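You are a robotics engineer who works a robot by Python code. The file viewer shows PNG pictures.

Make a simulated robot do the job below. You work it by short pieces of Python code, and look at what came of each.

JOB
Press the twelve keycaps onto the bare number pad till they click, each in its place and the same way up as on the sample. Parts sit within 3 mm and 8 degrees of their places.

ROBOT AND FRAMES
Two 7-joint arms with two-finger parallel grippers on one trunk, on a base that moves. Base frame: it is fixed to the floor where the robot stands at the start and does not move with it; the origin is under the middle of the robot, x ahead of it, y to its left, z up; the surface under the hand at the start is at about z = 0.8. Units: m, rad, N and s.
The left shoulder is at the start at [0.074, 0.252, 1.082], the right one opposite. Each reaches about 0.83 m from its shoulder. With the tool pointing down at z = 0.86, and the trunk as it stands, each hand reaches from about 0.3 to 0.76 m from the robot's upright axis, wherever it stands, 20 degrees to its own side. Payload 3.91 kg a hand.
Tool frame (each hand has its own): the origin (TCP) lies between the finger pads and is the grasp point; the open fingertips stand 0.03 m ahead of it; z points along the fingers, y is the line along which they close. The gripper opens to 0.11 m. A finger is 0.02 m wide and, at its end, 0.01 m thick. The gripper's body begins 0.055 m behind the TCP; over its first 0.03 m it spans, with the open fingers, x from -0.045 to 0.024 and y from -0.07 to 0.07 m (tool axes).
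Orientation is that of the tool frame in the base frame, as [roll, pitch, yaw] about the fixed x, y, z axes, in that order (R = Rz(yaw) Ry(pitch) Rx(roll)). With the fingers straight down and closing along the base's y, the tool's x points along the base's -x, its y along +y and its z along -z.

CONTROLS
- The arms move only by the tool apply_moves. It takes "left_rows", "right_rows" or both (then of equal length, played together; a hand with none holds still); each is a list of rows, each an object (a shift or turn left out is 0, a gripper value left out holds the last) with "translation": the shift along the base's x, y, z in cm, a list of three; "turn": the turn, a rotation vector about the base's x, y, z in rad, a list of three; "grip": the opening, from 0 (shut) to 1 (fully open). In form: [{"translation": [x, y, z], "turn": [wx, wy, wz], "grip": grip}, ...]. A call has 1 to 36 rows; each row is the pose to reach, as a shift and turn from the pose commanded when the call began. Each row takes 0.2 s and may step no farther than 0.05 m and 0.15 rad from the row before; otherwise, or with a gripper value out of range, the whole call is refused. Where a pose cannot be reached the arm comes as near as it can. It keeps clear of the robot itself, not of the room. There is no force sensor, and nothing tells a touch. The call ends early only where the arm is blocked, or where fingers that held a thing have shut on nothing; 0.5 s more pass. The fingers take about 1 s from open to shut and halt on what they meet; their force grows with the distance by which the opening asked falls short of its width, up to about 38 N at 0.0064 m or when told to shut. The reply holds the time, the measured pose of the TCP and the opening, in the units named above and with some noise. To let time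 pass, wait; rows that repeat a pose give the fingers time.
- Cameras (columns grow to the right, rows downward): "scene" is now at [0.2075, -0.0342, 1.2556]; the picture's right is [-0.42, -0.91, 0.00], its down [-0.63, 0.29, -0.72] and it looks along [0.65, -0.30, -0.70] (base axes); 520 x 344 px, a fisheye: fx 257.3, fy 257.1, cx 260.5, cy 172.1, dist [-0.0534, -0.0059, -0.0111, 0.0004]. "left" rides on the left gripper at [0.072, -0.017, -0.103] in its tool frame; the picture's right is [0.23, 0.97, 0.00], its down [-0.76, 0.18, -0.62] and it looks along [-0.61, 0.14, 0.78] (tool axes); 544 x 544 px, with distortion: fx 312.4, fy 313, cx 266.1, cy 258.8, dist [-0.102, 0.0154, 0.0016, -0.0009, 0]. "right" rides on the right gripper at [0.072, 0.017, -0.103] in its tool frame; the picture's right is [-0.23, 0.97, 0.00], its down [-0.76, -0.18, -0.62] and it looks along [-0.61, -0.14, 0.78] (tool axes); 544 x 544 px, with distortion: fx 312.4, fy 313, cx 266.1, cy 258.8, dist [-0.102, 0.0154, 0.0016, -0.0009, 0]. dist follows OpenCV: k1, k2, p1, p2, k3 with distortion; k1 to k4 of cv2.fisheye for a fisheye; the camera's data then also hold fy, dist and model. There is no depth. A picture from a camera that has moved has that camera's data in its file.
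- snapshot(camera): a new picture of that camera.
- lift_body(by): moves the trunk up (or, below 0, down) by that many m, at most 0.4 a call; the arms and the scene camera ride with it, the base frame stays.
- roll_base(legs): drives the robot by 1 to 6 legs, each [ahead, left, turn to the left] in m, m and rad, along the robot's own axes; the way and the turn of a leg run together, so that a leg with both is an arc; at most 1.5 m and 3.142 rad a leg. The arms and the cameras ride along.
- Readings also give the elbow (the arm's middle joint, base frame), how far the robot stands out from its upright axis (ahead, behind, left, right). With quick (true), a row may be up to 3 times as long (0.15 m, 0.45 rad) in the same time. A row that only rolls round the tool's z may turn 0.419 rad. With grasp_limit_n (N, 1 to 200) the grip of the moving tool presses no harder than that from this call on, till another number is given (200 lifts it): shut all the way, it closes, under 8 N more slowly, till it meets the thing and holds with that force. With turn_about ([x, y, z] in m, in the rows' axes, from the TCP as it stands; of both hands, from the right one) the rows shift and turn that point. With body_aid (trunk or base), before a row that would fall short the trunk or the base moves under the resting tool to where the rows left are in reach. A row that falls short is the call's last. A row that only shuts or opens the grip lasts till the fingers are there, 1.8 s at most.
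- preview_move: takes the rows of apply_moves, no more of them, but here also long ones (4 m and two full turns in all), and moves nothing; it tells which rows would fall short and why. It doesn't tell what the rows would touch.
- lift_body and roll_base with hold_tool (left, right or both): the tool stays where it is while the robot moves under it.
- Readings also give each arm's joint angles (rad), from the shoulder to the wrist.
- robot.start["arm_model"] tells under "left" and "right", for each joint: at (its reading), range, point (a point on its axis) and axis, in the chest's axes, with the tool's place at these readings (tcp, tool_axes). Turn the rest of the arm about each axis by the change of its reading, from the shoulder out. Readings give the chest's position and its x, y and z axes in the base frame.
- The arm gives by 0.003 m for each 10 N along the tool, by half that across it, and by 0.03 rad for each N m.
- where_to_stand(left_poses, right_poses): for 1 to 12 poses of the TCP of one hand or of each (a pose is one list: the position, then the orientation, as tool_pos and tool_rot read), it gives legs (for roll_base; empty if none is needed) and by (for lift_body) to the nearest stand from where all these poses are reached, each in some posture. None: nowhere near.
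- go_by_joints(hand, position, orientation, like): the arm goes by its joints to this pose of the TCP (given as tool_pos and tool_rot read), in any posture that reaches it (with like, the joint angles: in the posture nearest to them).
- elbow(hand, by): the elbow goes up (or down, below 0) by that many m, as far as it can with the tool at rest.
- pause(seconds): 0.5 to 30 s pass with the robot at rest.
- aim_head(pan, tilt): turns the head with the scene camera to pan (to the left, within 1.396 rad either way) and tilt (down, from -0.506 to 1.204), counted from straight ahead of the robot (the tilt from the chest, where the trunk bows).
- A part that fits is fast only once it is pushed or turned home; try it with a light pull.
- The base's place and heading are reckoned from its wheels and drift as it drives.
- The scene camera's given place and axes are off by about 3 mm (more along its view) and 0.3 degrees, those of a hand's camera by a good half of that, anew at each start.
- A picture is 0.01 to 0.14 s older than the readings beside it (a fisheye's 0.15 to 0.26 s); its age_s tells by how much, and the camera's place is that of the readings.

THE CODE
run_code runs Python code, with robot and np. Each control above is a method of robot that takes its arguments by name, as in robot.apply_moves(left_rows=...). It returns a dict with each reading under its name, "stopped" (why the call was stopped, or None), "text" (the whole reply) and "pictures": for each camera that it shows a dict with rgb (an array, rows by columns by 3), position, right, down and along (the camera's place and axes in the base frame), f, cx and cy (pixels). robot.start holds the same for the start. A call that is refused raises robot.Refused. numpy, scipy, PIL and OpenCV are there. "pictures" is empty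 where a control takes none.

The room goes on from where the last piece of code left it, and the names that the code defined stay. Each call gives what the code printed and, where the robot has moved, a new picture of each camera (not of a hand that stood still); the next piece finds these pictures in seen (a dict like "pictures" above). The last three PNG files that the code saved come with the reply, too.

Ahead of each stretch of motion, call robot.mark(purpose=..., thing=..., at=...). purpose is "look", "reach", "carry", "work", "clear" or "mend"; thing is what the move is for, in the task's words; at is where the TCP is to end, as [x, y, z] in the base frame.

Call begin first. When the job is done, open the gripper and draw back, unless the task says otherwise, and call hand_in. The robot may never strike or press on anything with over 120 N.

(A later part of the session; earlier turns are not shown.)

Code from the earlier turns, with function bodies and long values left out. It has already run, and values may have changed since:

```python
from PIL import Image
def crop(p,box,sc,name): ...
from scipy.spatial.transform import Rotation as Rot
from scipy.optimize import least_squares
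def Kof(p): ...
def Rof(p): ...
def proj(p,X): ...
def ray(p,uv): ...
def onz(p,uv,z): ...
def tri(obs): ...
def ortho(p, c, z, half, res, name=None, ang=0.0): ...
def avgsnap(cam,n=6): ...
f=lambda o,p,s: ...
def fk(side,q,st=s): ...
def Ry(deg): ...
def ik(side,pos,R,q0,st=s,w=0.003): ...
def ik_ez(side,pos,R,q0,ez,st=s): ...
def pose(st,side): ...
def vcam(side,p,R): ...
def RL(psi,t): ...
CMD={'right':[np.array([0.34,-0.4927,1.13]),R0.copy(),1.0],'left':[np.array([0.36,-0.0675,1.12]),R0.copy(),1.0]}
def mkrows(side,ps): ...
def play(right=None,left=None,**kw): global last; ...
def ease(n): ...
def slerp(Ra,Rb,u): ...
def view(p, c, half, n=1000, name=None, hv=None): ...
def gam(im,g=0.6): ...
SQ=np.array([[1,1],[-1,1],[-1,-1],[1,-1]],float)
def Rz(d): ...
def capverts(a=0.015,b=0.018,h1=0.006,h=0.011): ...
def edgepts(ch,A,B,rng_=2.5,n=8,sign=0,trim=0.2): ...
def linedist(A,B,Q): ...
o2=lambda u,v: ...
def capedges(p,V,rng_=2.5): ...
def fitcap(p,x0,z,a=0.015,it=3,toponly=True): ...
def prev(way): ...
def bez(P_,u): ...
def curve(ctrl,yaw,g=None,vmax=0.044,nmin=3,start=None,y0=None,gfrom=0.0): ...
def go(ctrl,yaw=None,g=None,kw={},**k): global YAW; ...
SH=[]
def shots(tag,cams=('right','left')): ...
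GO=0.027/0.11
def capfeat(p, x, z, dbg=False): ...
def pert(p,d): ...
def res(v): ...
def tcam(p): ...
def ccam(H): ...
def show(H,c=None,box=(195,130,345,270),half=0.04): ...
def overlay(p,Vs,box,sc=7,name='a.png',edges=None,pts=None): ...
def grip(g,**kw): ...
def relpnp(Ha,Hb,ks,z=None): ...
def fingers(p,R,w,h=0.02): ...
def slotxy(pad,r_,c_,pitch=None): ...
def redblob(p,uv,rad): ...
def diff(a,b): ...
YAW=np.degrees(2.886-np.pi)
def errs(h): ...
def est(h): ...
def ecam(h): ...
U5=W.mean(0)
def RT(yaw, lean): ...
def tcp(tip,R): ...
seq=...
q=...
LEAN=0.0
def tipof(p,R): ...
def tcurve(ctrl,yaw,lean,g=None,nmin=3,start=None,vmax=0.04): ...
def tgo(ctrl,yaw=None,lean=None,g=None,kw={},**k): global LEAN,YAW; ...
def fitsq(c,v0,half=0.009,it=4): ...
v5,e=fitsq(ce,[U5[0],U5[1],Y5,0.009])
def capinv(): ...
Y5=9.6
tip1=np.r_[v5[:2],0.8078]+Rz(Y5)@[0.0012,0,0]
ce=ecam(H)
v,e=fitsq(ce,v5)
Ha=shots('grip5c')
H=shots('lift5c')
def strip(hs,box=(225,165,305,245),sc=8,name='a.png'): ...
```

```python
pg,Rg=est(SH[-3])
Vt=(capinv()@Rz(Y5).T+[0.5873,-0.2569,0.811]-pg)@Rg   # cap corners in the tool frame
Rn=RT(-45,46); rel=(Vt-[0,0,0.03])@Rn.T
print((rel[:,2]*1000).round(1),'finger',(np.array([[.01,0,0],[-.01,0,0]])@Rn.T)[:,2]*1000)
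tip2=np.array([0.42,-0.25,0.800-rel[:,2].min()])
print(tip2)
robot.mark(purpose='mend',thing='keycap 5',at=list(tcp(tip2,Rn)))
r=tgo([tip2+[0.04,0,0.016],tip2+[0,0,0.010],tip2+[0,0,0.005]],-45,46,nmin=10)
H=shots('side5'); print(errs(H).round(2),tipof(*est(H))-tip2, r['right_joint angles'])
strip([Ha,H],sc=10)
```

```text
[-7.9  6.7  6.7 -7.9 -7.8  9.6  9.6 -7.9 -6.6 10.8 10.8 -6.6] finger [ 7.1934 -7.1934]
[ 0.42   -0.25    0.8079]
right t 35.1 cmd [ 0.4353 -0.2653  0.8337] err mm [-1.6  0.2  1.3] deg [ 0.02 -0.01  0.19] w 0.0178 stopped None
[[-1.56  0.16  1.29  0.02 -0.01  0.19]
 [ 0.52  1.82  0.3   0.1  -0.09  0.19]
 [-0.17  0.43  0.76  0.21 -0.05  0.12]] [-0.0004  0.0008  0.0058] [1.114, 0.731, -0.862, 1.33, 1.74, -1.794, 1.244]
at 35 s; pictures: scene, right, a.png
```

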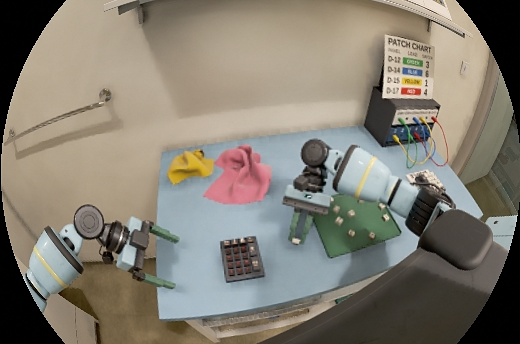

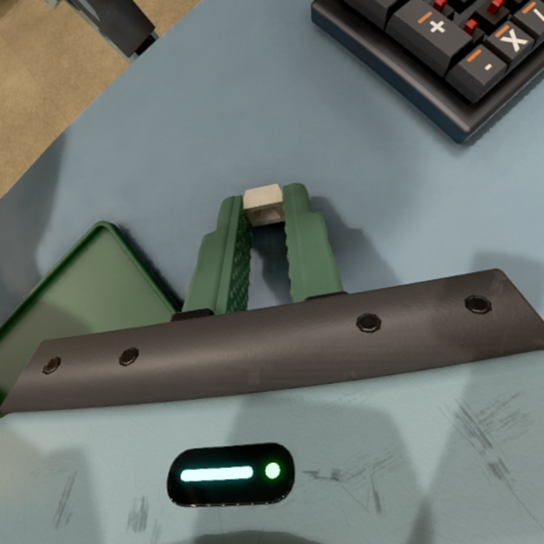

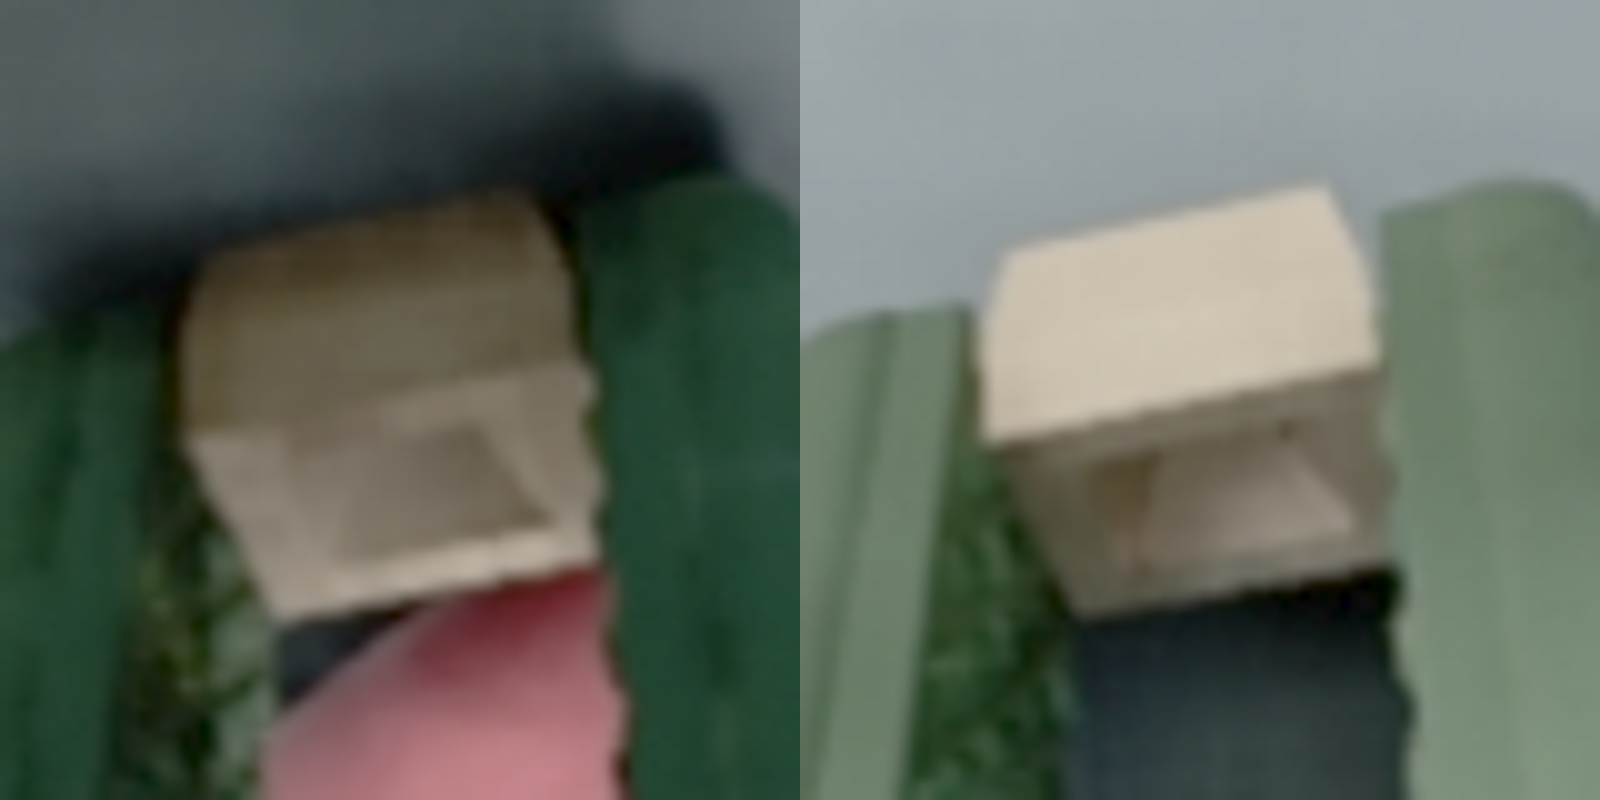

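```python
Rn=RT(-45,46); t0=tip2-[0,0,0.0005]
rows=tcurve([t0],-45,46,nmin=3); rows+=[(rows[-1][0],rows[-1][1],0.028/0.11)]
r=play(right=rows)
H=shots('rel5'); print(errs(H).round(2),tipof(*est(H))-tip2)
pe,Re=est(H); V5=Vt@Re.T+pe
loc=(V5-tip2*[1,1,0]-[0,0,0.8])@Rz(-45)*1000; print(loc.round(1))
_=overlay(ecam(H),[V5],(205,135,335,265),8)
```

```text
right t 36.2 cmd [ 0.4353 -0.2653  0.8282] err mm [0.9 0.2 1.4] deg [-0.07 -0.16  0.1 ] w 0.0279 stopped None
[[ 0.94  0.16  1.39 -0.07 -0.16  0.1 ]
 [ 0.4   0.98 -0.14 -0.14 -0.02  0.08]
 [ 0.09 -0.15 -0.37 -0.01 -0.08  0.14]] [ 0.0005  0.0003 -0.0002]
[[-5.   7.1 -0.2]
 [-8.7  7.1 14.3]
 [-8.7 -7.9 14.3]
 [-5.  -7.9 -0.3]
 [ 1.1  8.6 -0.2]
 [-3.3  8.6 17.2]
 [-3.3 -9.4 17.2]
 [ 1.1 -9.4 -0.2]
 [ 6.   8.6  1. ]
 [ 1.5  8.6 18.5]
 [ 1.5 -9.4 18.4]
 [ 6.  -9.4  1. ]]
at 36 s; pictures: scene, right, a.png
```

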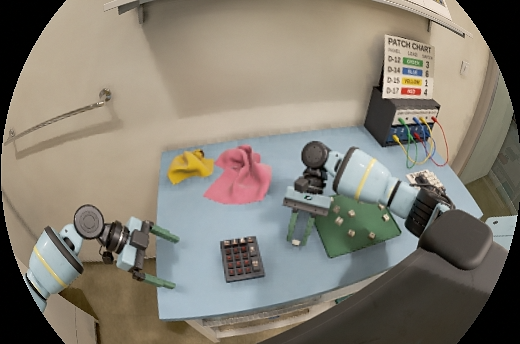

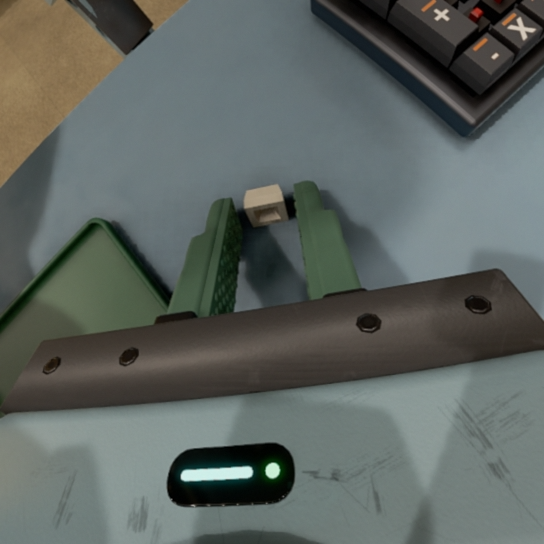

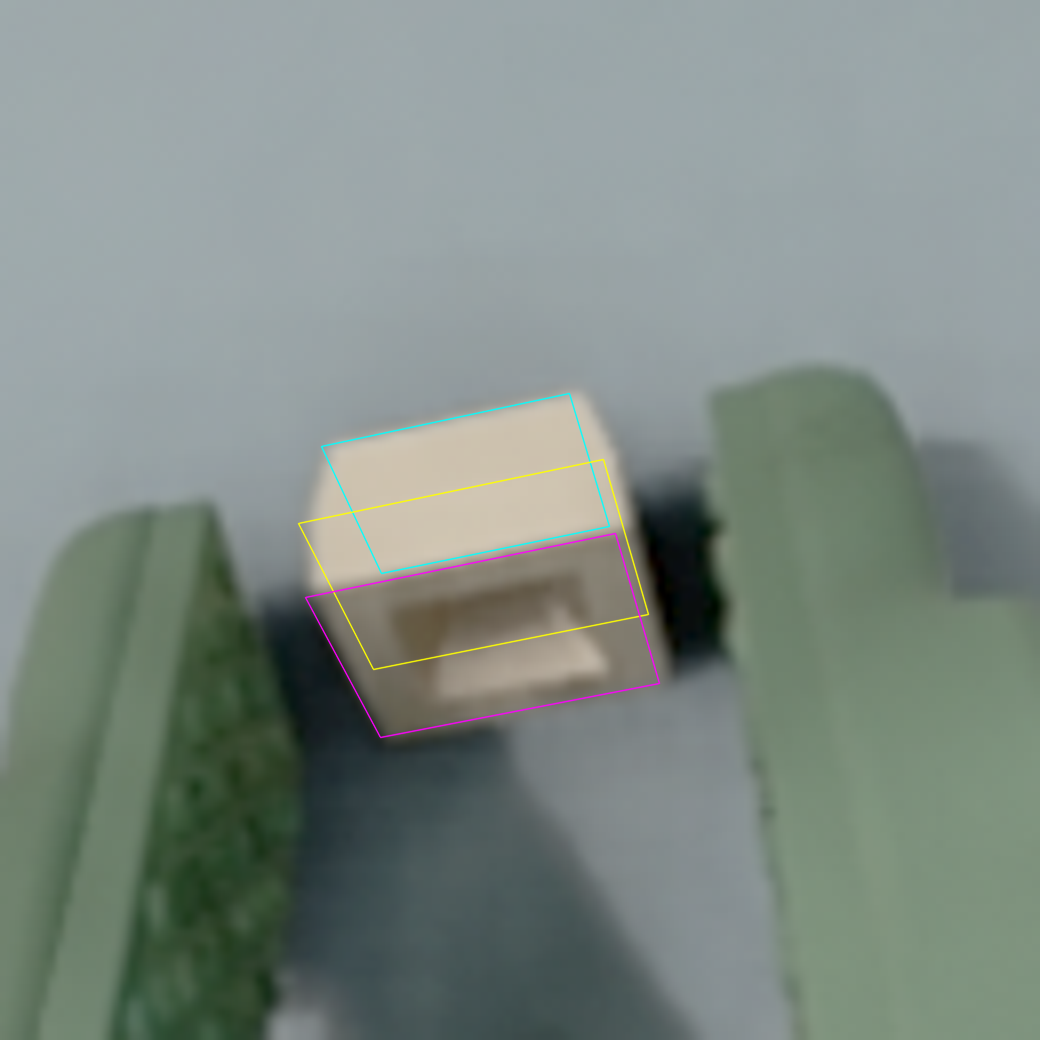

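```python
tip3=np.r_[tip2[:2],0.8085]+Rz(-45)@[-0.0015,0,0]
rows=tcurve([tip2+[0,0,0.03],tip3+[0,0,0.03],tip3+[0,0,0.004]],-45,-45,nmin=10)
print(robot.preview_move(right_rows=mkrows('right',rows))['text'])
robot.mark(purpose='mend',thing='keycap 5',at=list(tcp(tip3,RT(-45,-45))))
r=play(right=rows); LEAN=-45
H=shots('pre5d'); print(errs(H).round(2),tipof(*est(H))-tip3,r['right_joint angles'])
_=overlay(ecam(H),[V5]+fingers(*est(H),0.028),(205,135,335,265),8)
```

```text
every row is in reach
right t 40.3 cmd [ 0.4039 -0.2339  0.8337] err mm [ 1.5  2.  -0.2] deg [ 0.11 -0.16 -0.28] w 0.0279 stopped None
[[ 1.46  2.04 -0.21  0.11 -0.16 -0.28]
 [ 2.23  0.64 -0.41  0.12 -0.11 -0.4 ]
 [ 1.82 -0.12  0.6   0.19 -0.07 -0.34]] [0.0018 0.0008 0.004 ] [1.14, 0.681, -1.45, 2.143, 0.166, -2.005, 2.066]
at 40 s; pictures: scene, right, a.png
```

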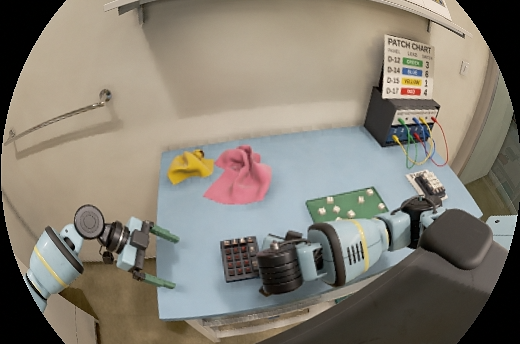

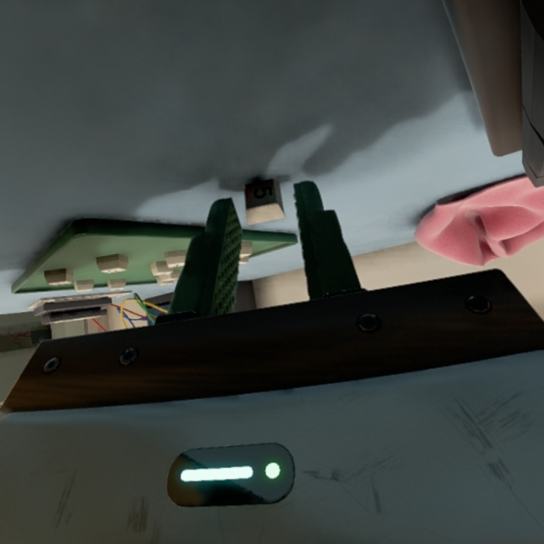

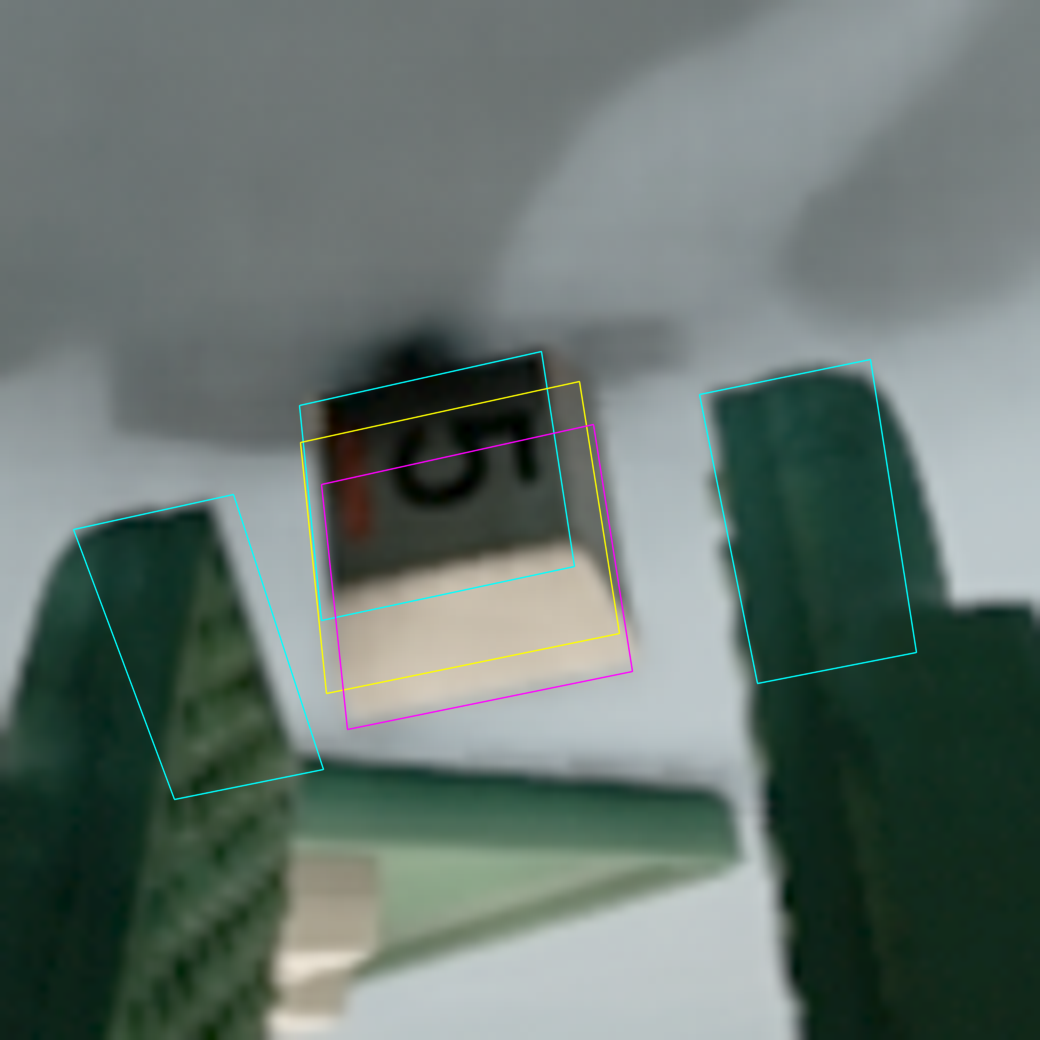

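```python
r=tgo([tip3+[-0.0005,-0.0005,-0.0007]],nmin=3)
H=shots('at5d'); print(errs(H).round(2),tipof(*est(H))-tip3)
_=overlay(ecam(H),[V5]+fingers(*est(H),0.028),(205,135,335,265),8,'b.png')
r=grip(0.0,grasp_limit_n=6)
Ha=shots('grip5d'); strip([H,Ha],sc=10)
```

```text
right t 41.1 cmd [ 0.4034 -0.2344  0.829 ] err mm [ 0.6  2.  -0. ] deg [ 0.26 -0.06 -0.36] w 0.0279 stopped None
[[ 0.56  2.04 -0.01  0.26 -0.06 -0.36]
 [ 0.52  0.48 -0.47  0.18 -0.05 -0.25]
 [-0.63 -0.47  0.95  0.13 -0.04 -0.37]] [-0.0004  0.0002 -0.0006]
right t 42.3 cmd [ 0.4034 -0.2344  0.829 ] err mm [-0.6  0.2 -0.2] deg [ 0.2  -0.01 -0.44] w 0.0175 stopped None
at 42 s; pictures: scene, right, b.png, a.png
```

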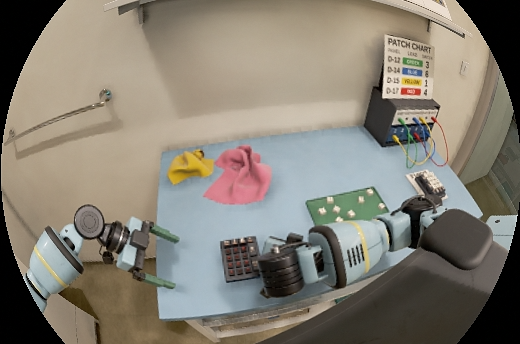

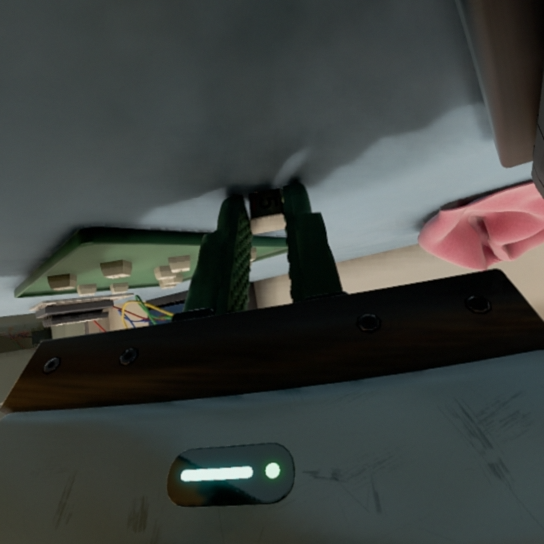

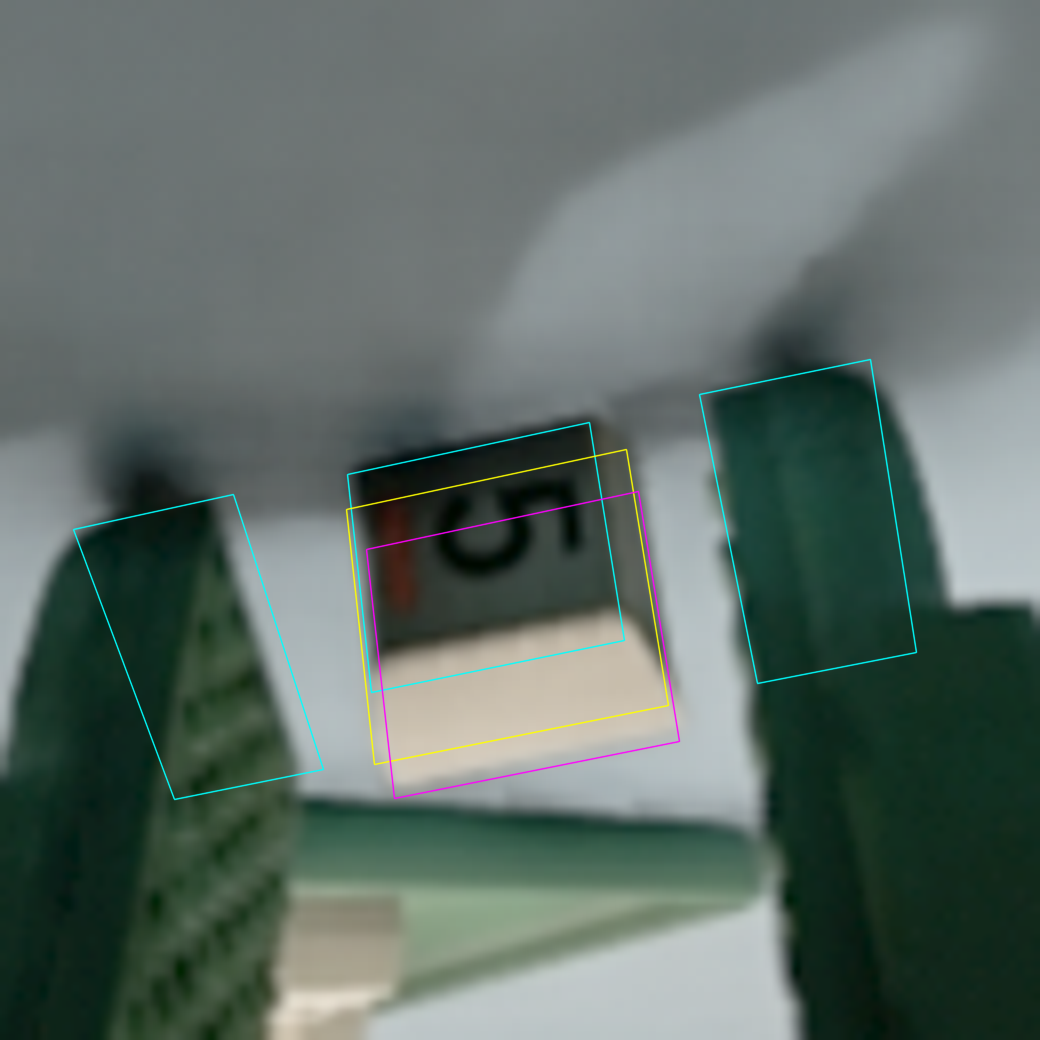

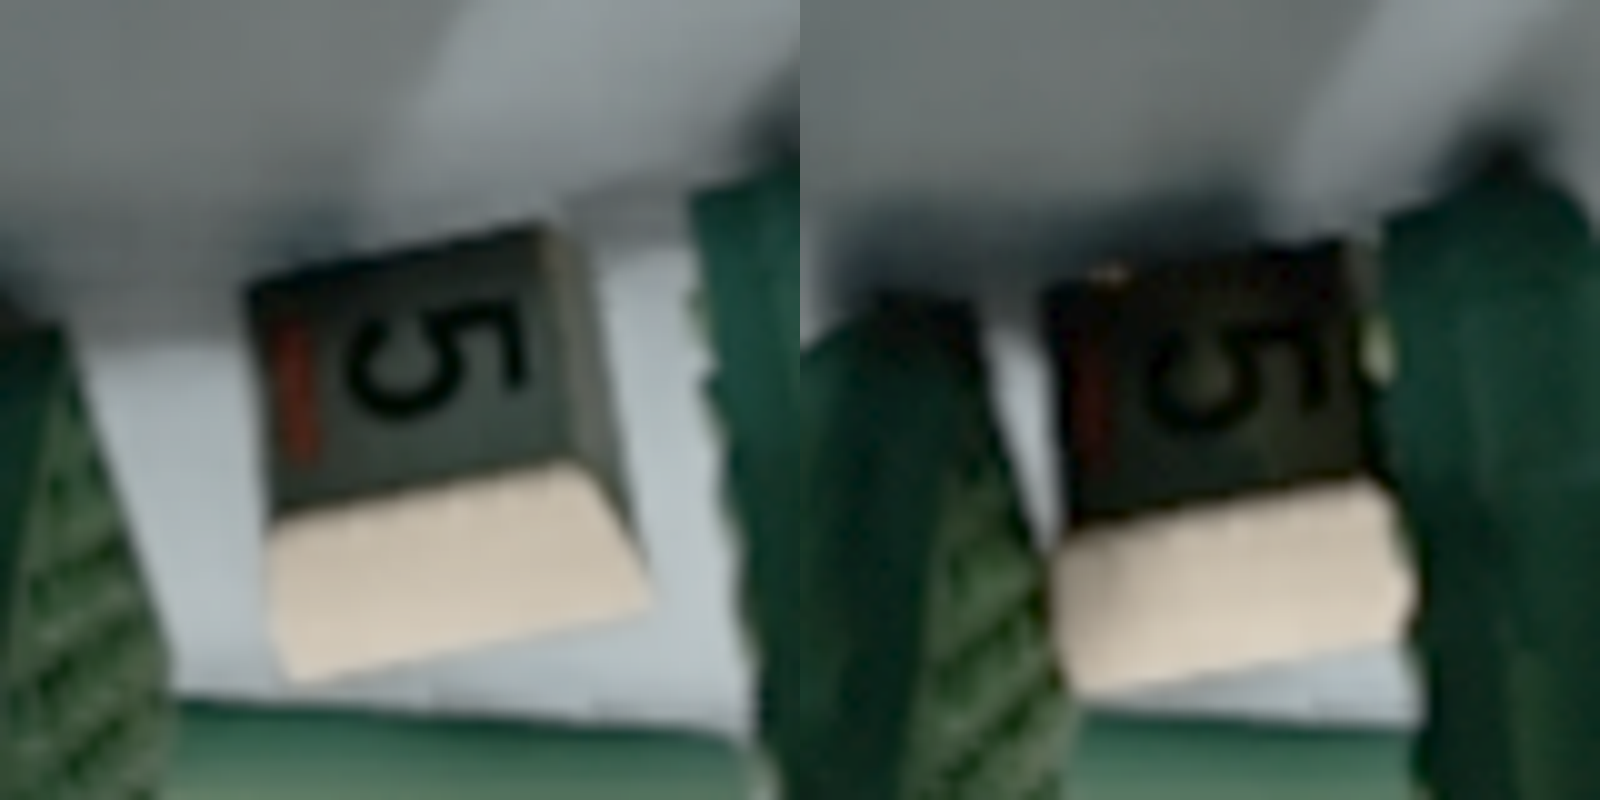

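```python
tip3b=tipof(*CMD['right'][:2])+Rz(-45)@[0.005,0,0]
rows=[(CMD['right'][0],CMD['right'][1],0.026/0.11)]+tcurve([tip3b],YAW,LEAN,nmin=3)
r=play(right=rows)
H=shots('at5e'); print(errs(H).round(2),(tipof(*est(H))-tip3)@Rz(-45))
_=overlay(ecam(H),[V5]+fingers(*est(H),0.026),(205,135,335,265),8,'b.png')
r=grip(0.0,grasp_limit_n=6)
Ha=shots('grip5e'); strip([H,Ha],sc=10); print(errs(Ha).round(2))
```

```text
right t 43.7 cmd [ 0.407 -0.238  0.829] err mm [0.1 1.6 0.6] deg [ 0.2  -0.01 -0.44] w 0.0258 stopped None
[[ 0.13  1.57  0.59  0.2  -0.01 -0.44]
 [-0.51  1.41 -0.61  0.1   0.03 -0.32]
 [-0.36  1.43  0.64  0.12 -0.02 -0.24]] [ 0.0037  0.0001 -0.0005]
right t 44.7 cmd [ 0.407 -0.238  0.829] err mm [0.  1.5 0.5] deg [ 0.2  -0.01 -0.44] w 0.0174 stopped None
[[ 0.03  1.47  0.49  0.2  -0.01 -0.44]
 [-0.51  1.41 -0.61  0.1   0.03 -0.32]
 [-0.47  1.32  0.54  0.12 -0.01 -0.25]]
at 45 s; pictures: scene, right, b.png, a.png
```

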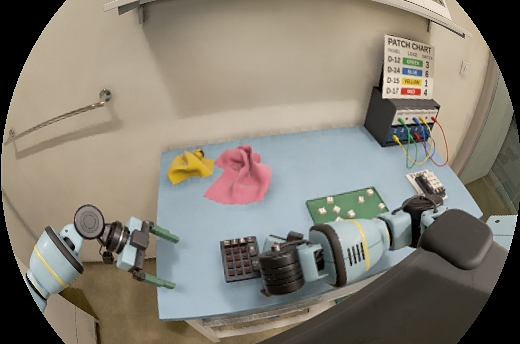

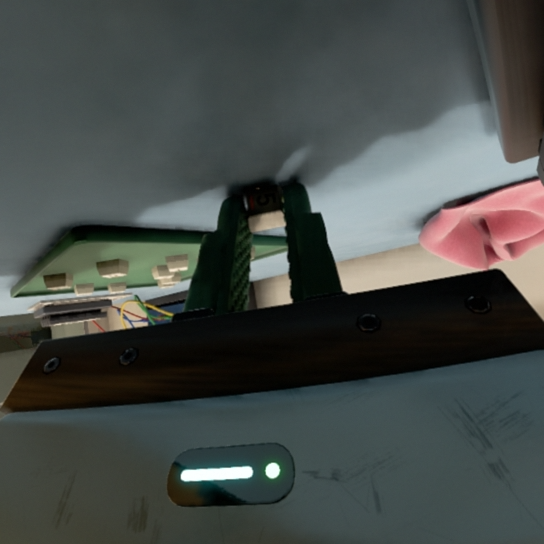

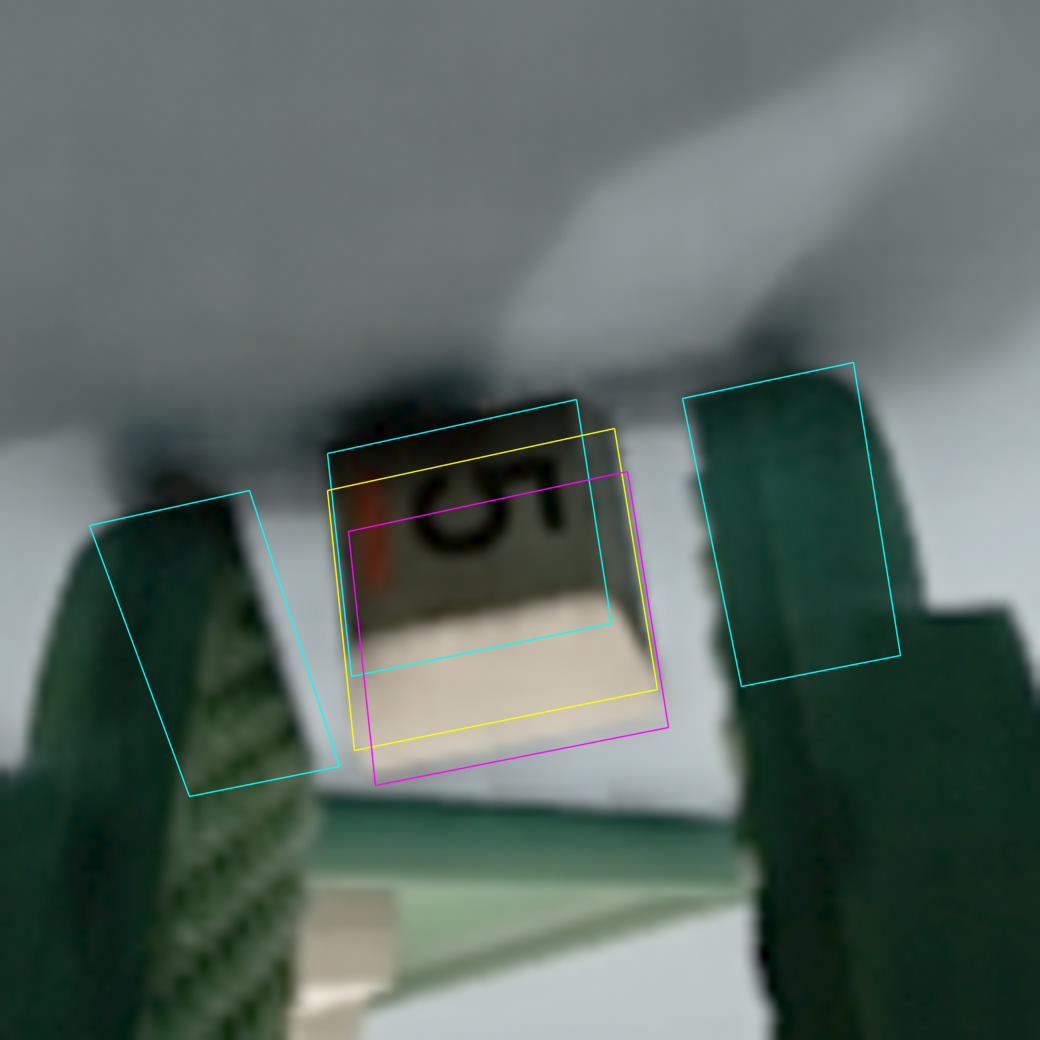

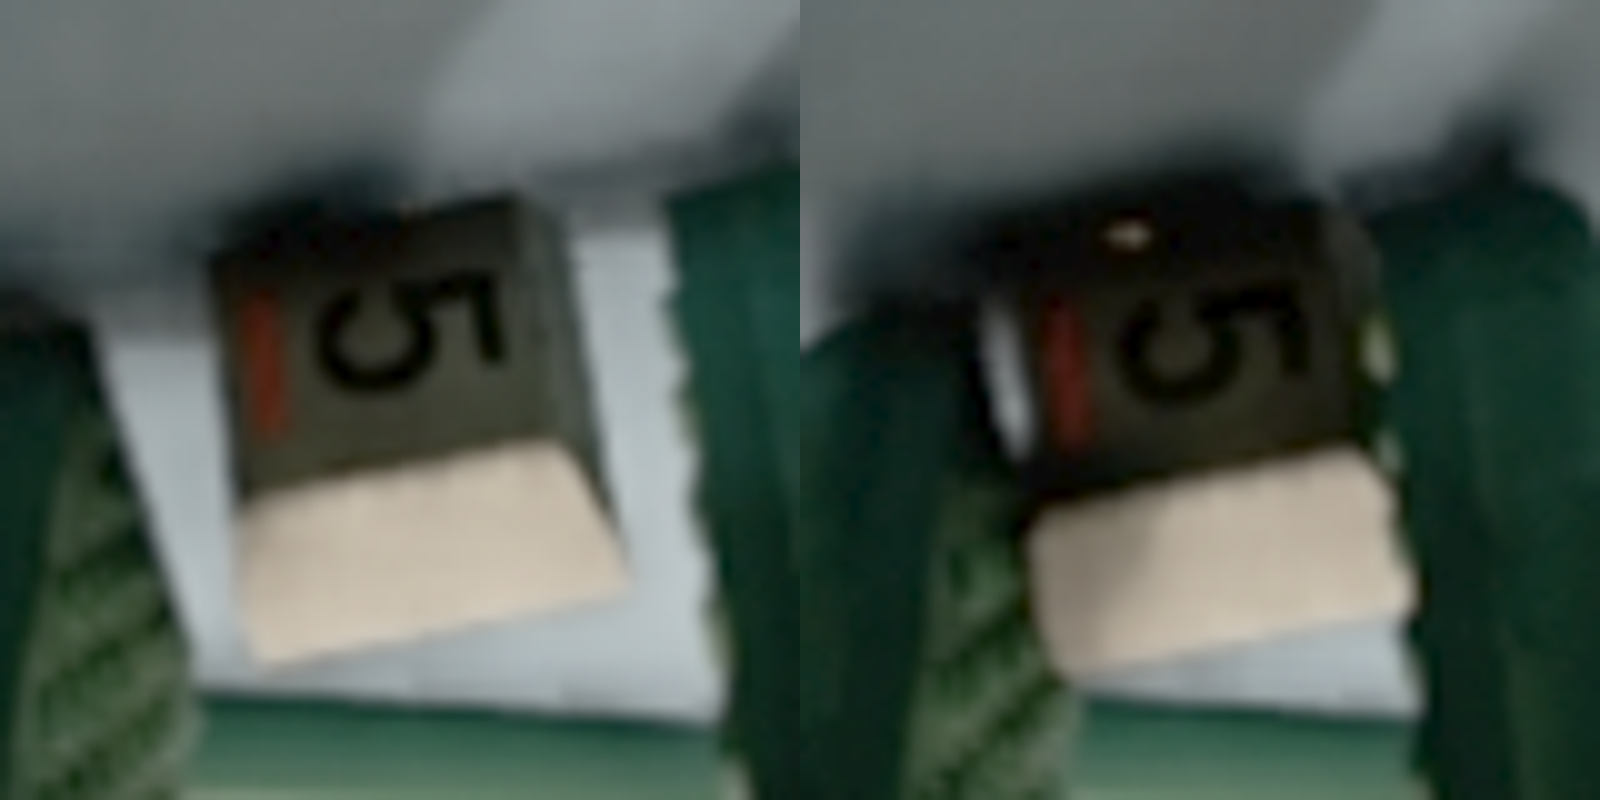

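```python
pg,Rg=est(Ha); Vt=(V5-[0,0,0.001]-pg)@Rg
def low(lean):
    R=RT(-45,lean); a=((Vt-[0,0,0.03])@R.T)[:,2].min(); b=-0.01*abs(np.sin(np.radians(lean))); return a,b
for l in range(-45,61,15): print(l,np.array(low(l))*1000)
t=tipof(*CMD['right'][:2]); rows=[]
for u in ease(6):
    l=-45+30*u; R=RT(-45,l); z=0.7995-min(low(l))+0.003*min(1,3*u)
    rows.append((tcp([t[0],t[1],max(z,t[2])],R),R,None))
r=play(right=rows); LEAN=-15
H=shots('mid5e'); strip([Ha,H],sc=10); print(errs(H).round(2))
```

```text
-45 [-9.1708 -7.0711]
-30 [-8.5963 -5.    ]
-15 [-8.7283 -2.5882]
0 [-8.2654 -0.    ]
15 [-7.2393 -2.5882]
30 [-5.7198 -5.    ]
45 [-3.8106 -7.0711]
60 [-1.8329 -8.6603]
right t 46.4 cmd [ 0.4165 -0.2475  0.8402] err mm [-0.2  1.3  1.2] deg [-0.03 -0.07 -0.29] w 0.0175 stopped None
[[-0.18  1.28  1.19 -0.03 -0.07 -0.29]
 [ 0.21  1.32 -0.    0.   -0.05 -0.14]
 [-0.14  0.55  1.77 -0.13  0.   -0.28]]
at 46 s; pictures: scene, right, a.png
```

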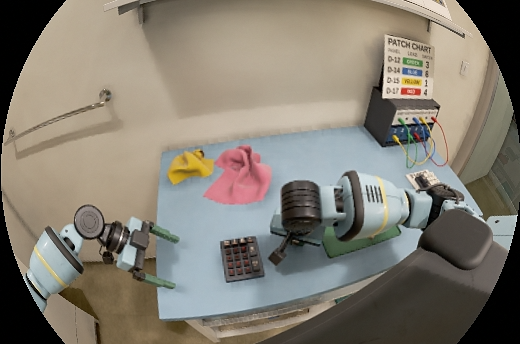

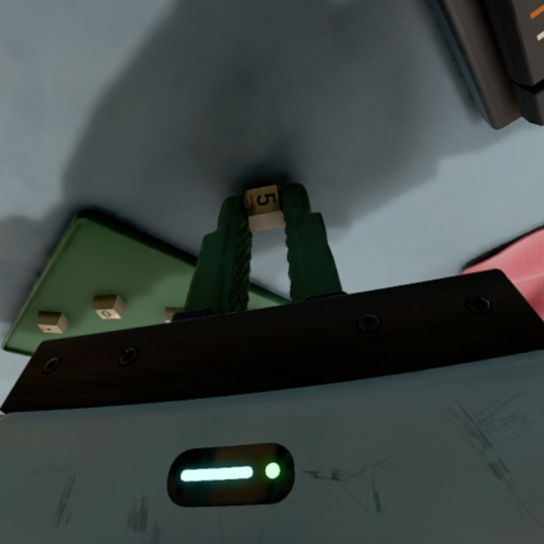

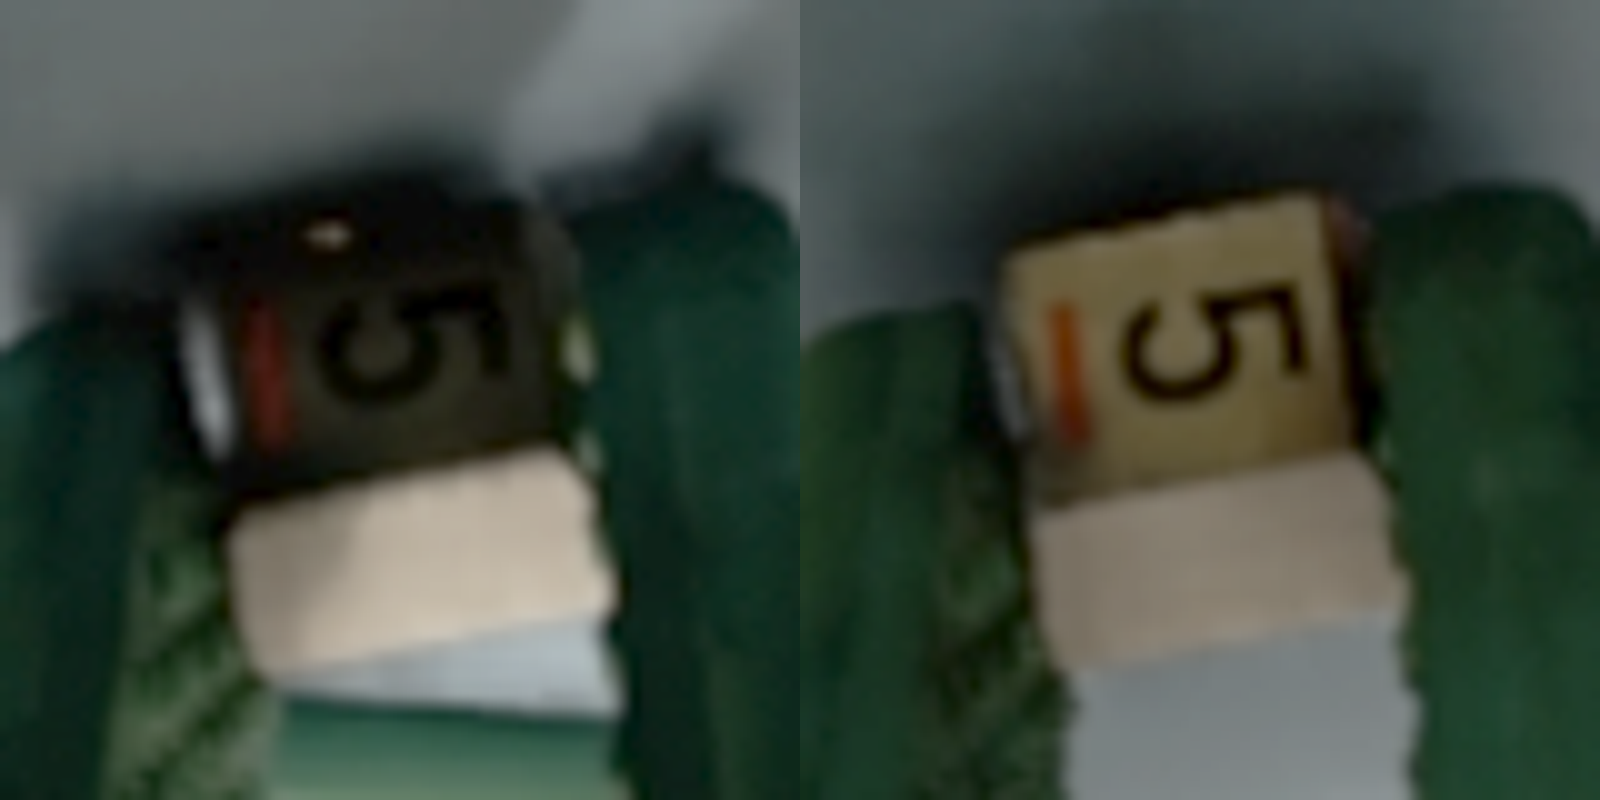

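```python
t=tipof(*CMD['right'][:2]); t4=np.array([t[0],t[1],0.8058])
rows=tcurve([t4+[0,0,0.005],t4],-45,36,nmin=6); rows+=[(rows[-1][0],rows[-1][1],GO)]
robot.mark(purpose='mend',thing='keycap 5',at=list(rows[-1][0]))
r=play(right=rows); LEAN=36
Hb=shots('rel5e'); strip([Hb],sc=10,name='b.png')
cb=ecam(Hb); Vw=Vt@est(Hb)[1].T+est(Hb)[0]; print((Vw-t4*[1,1,0]-[0,0,0.8])@Rz(-45)*1000)
_=ortho(cb,t4[:2],0.8105,0.03,0.00006,'a.png')
```

```text
right t 48.9 cmd [ 0.4344 -0.2654  0.8301] err mm [0.7 0.2 0. ] deg [-0.31  0.12 -0.19] w 0.0274 stopped None
[[-9.9746  7.97   10.9614]
 [ 3.7757  7.977  16.9555]
 [ 3.7845 -7.023  16.9527]
 [-9.9658 -7.03   10.9586]
 [-8.9529  9.4717  4.8621]
 [ 7.5475  9.4801 12.0551]
 [ 7.5581 -8.5199 12.0517]
 [-8.9423 -8.5283  4.8587]
 [-6.9548  9.4738  0.2787]
 [ 9.5455  9.4821  7.4717]
 [ 9.5561 -8.5179  7.4683]
 [-6.9442 -8.5262  0.2753]]
at 49 s; pictures: scene, right, b.png, a.png
```

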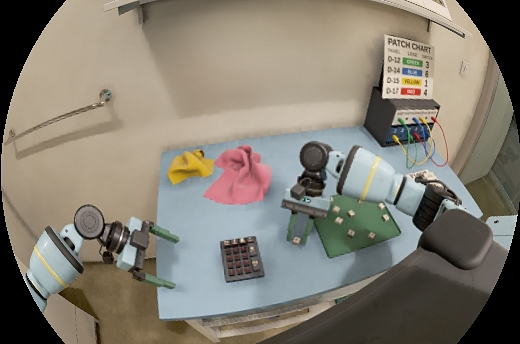

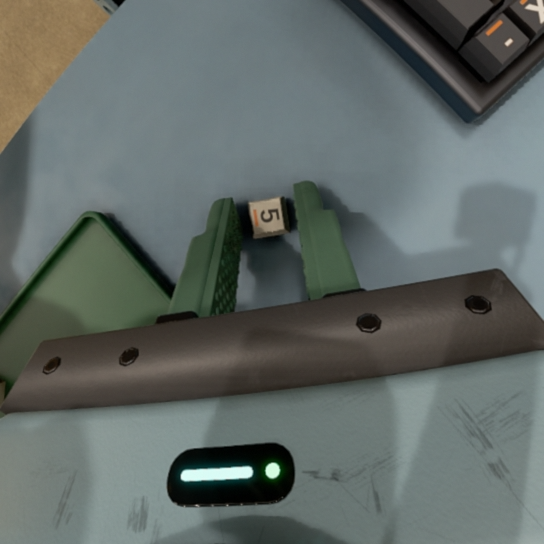

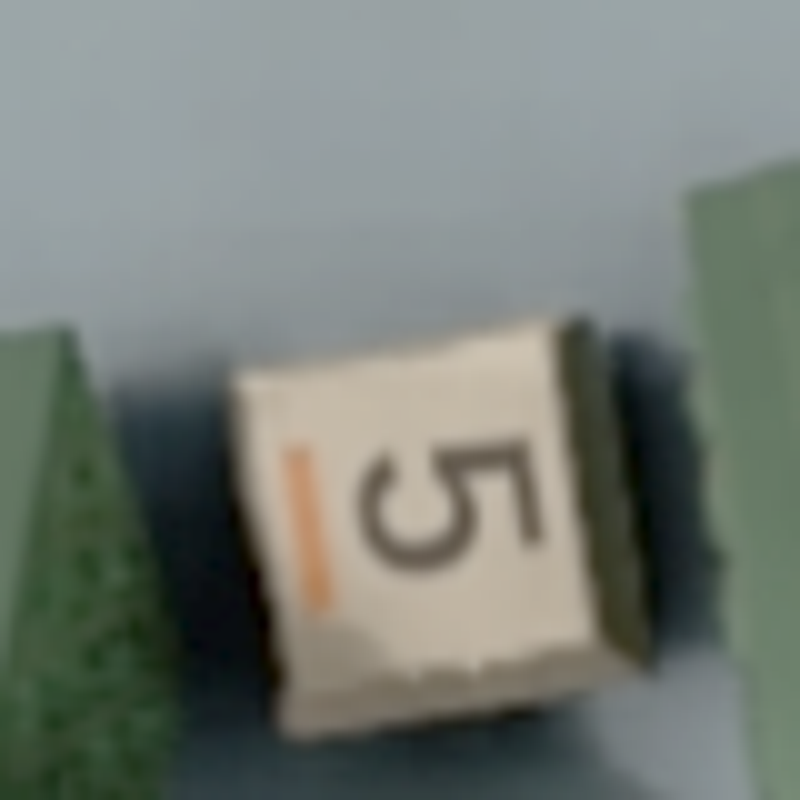

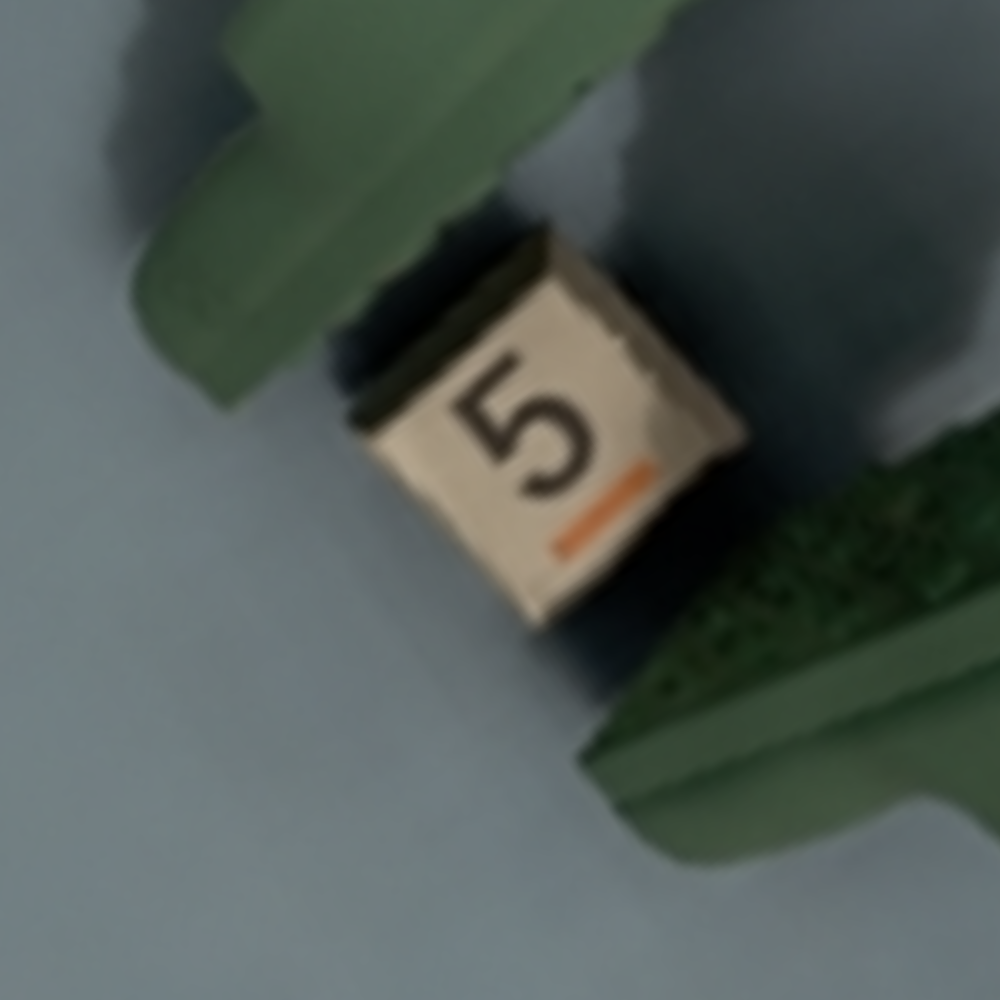

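```python
x5,e=fitcap(cb,[t4[0]+0.003,t4[1]-0.003,42],0.8105,it=5); print(x5,e)
t=tipof(*CMD['right'][:2]); th=np.r_[x5[:2],0.818]
robot.mark(purpose='mend',thing='keycap 5',at=[x5[0],x5[1],0.83])
t1=t+[0,0,0.016]
rows=tcurve([t1],-45,30,nmin=2)+tcurve([th+[0,0,0.012],th],x5[2],0,nmin=6,start=(t1,-45,30))
r=play(right=rows); YAW=x5[2]; LEAN=0
H=shots('pre5f'); print(errs(H).round(2),tipof(*est(H)))
ce=ecam(H)
for z in (0.808,0.8095,0.811): print(z,fitcap(ce,x5[:3],z,it=5),fitcap(cb,x5[:3],z,it=5))
xx,e=fitcap(ce,x5[:3],0.8105,it=5)
fa=capfeat(ce,xx,0.8105); fb=capfeat(cb,x5,0.8105)
for i in (0,1): print(tri([(ce,fa[i]),(cb,fb[i])]))
_=overlay(ce,[capverts()@Rz(xx[2]).T+[xx[0],xx[1],0.8105]]+fingers(*est(H),0.027),(205,135,335,265),8)
```

```text
[ 0.4251 -0.2558 43.4946  0.0148] 0.25002643877639036
right t 53.2 cmd [ 0.4251 -0.2558  0.848 ] err mm [-0.7  2.7  1.4] deg [-0.51 -0.09  0.03] w 0.0274 stopped None
[[-0.74  2.66  1.4  -0.51 -0.09  0.03]
 [-0.5   1.73  1.19 -0.42 -0.13  0.08]
 [-1.58  2.18  1.28 -0.46 -0.17 -0.02]] [ 0.4243 -0.2538  0.8193]
0.808 (array([ 0.4265, -0.2553, 43.4458,  0.0154]), np.float64(0.17589567659624514)) (array([ 0.4247, -0.2558, 43.4711,  0.015 ]), np.float64(0.2531222541153538))
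0.8095 (array([ 0.4258, -0.2556, 43.4442,  0.0152]), np.float64(0.17770093438214046)) (array([ 0.425 , -0.2558, 43.4836,  0.0149]), np.float64(0.2526414376143437))
0.811 (array([ 0.4251, -0.256 , 43.4915,  0.0151]), np.float64(0.16282918292238135)) (array([ 0.4252, -0.2558, 43.4185,  0.0147]), np.float64(0.24940368835136514))
(array([ 0.4221, -0.2598,  0.8106]), [array([-1.6, -0.2]), array([ 0.3, -1.7])])
(array([ 0.4263, -0.2546,  0.8109]), [array([-0.2, -0. ]), array([ 0. , -0.2])])
at 53 s; pictures: scene, right, a.png
```

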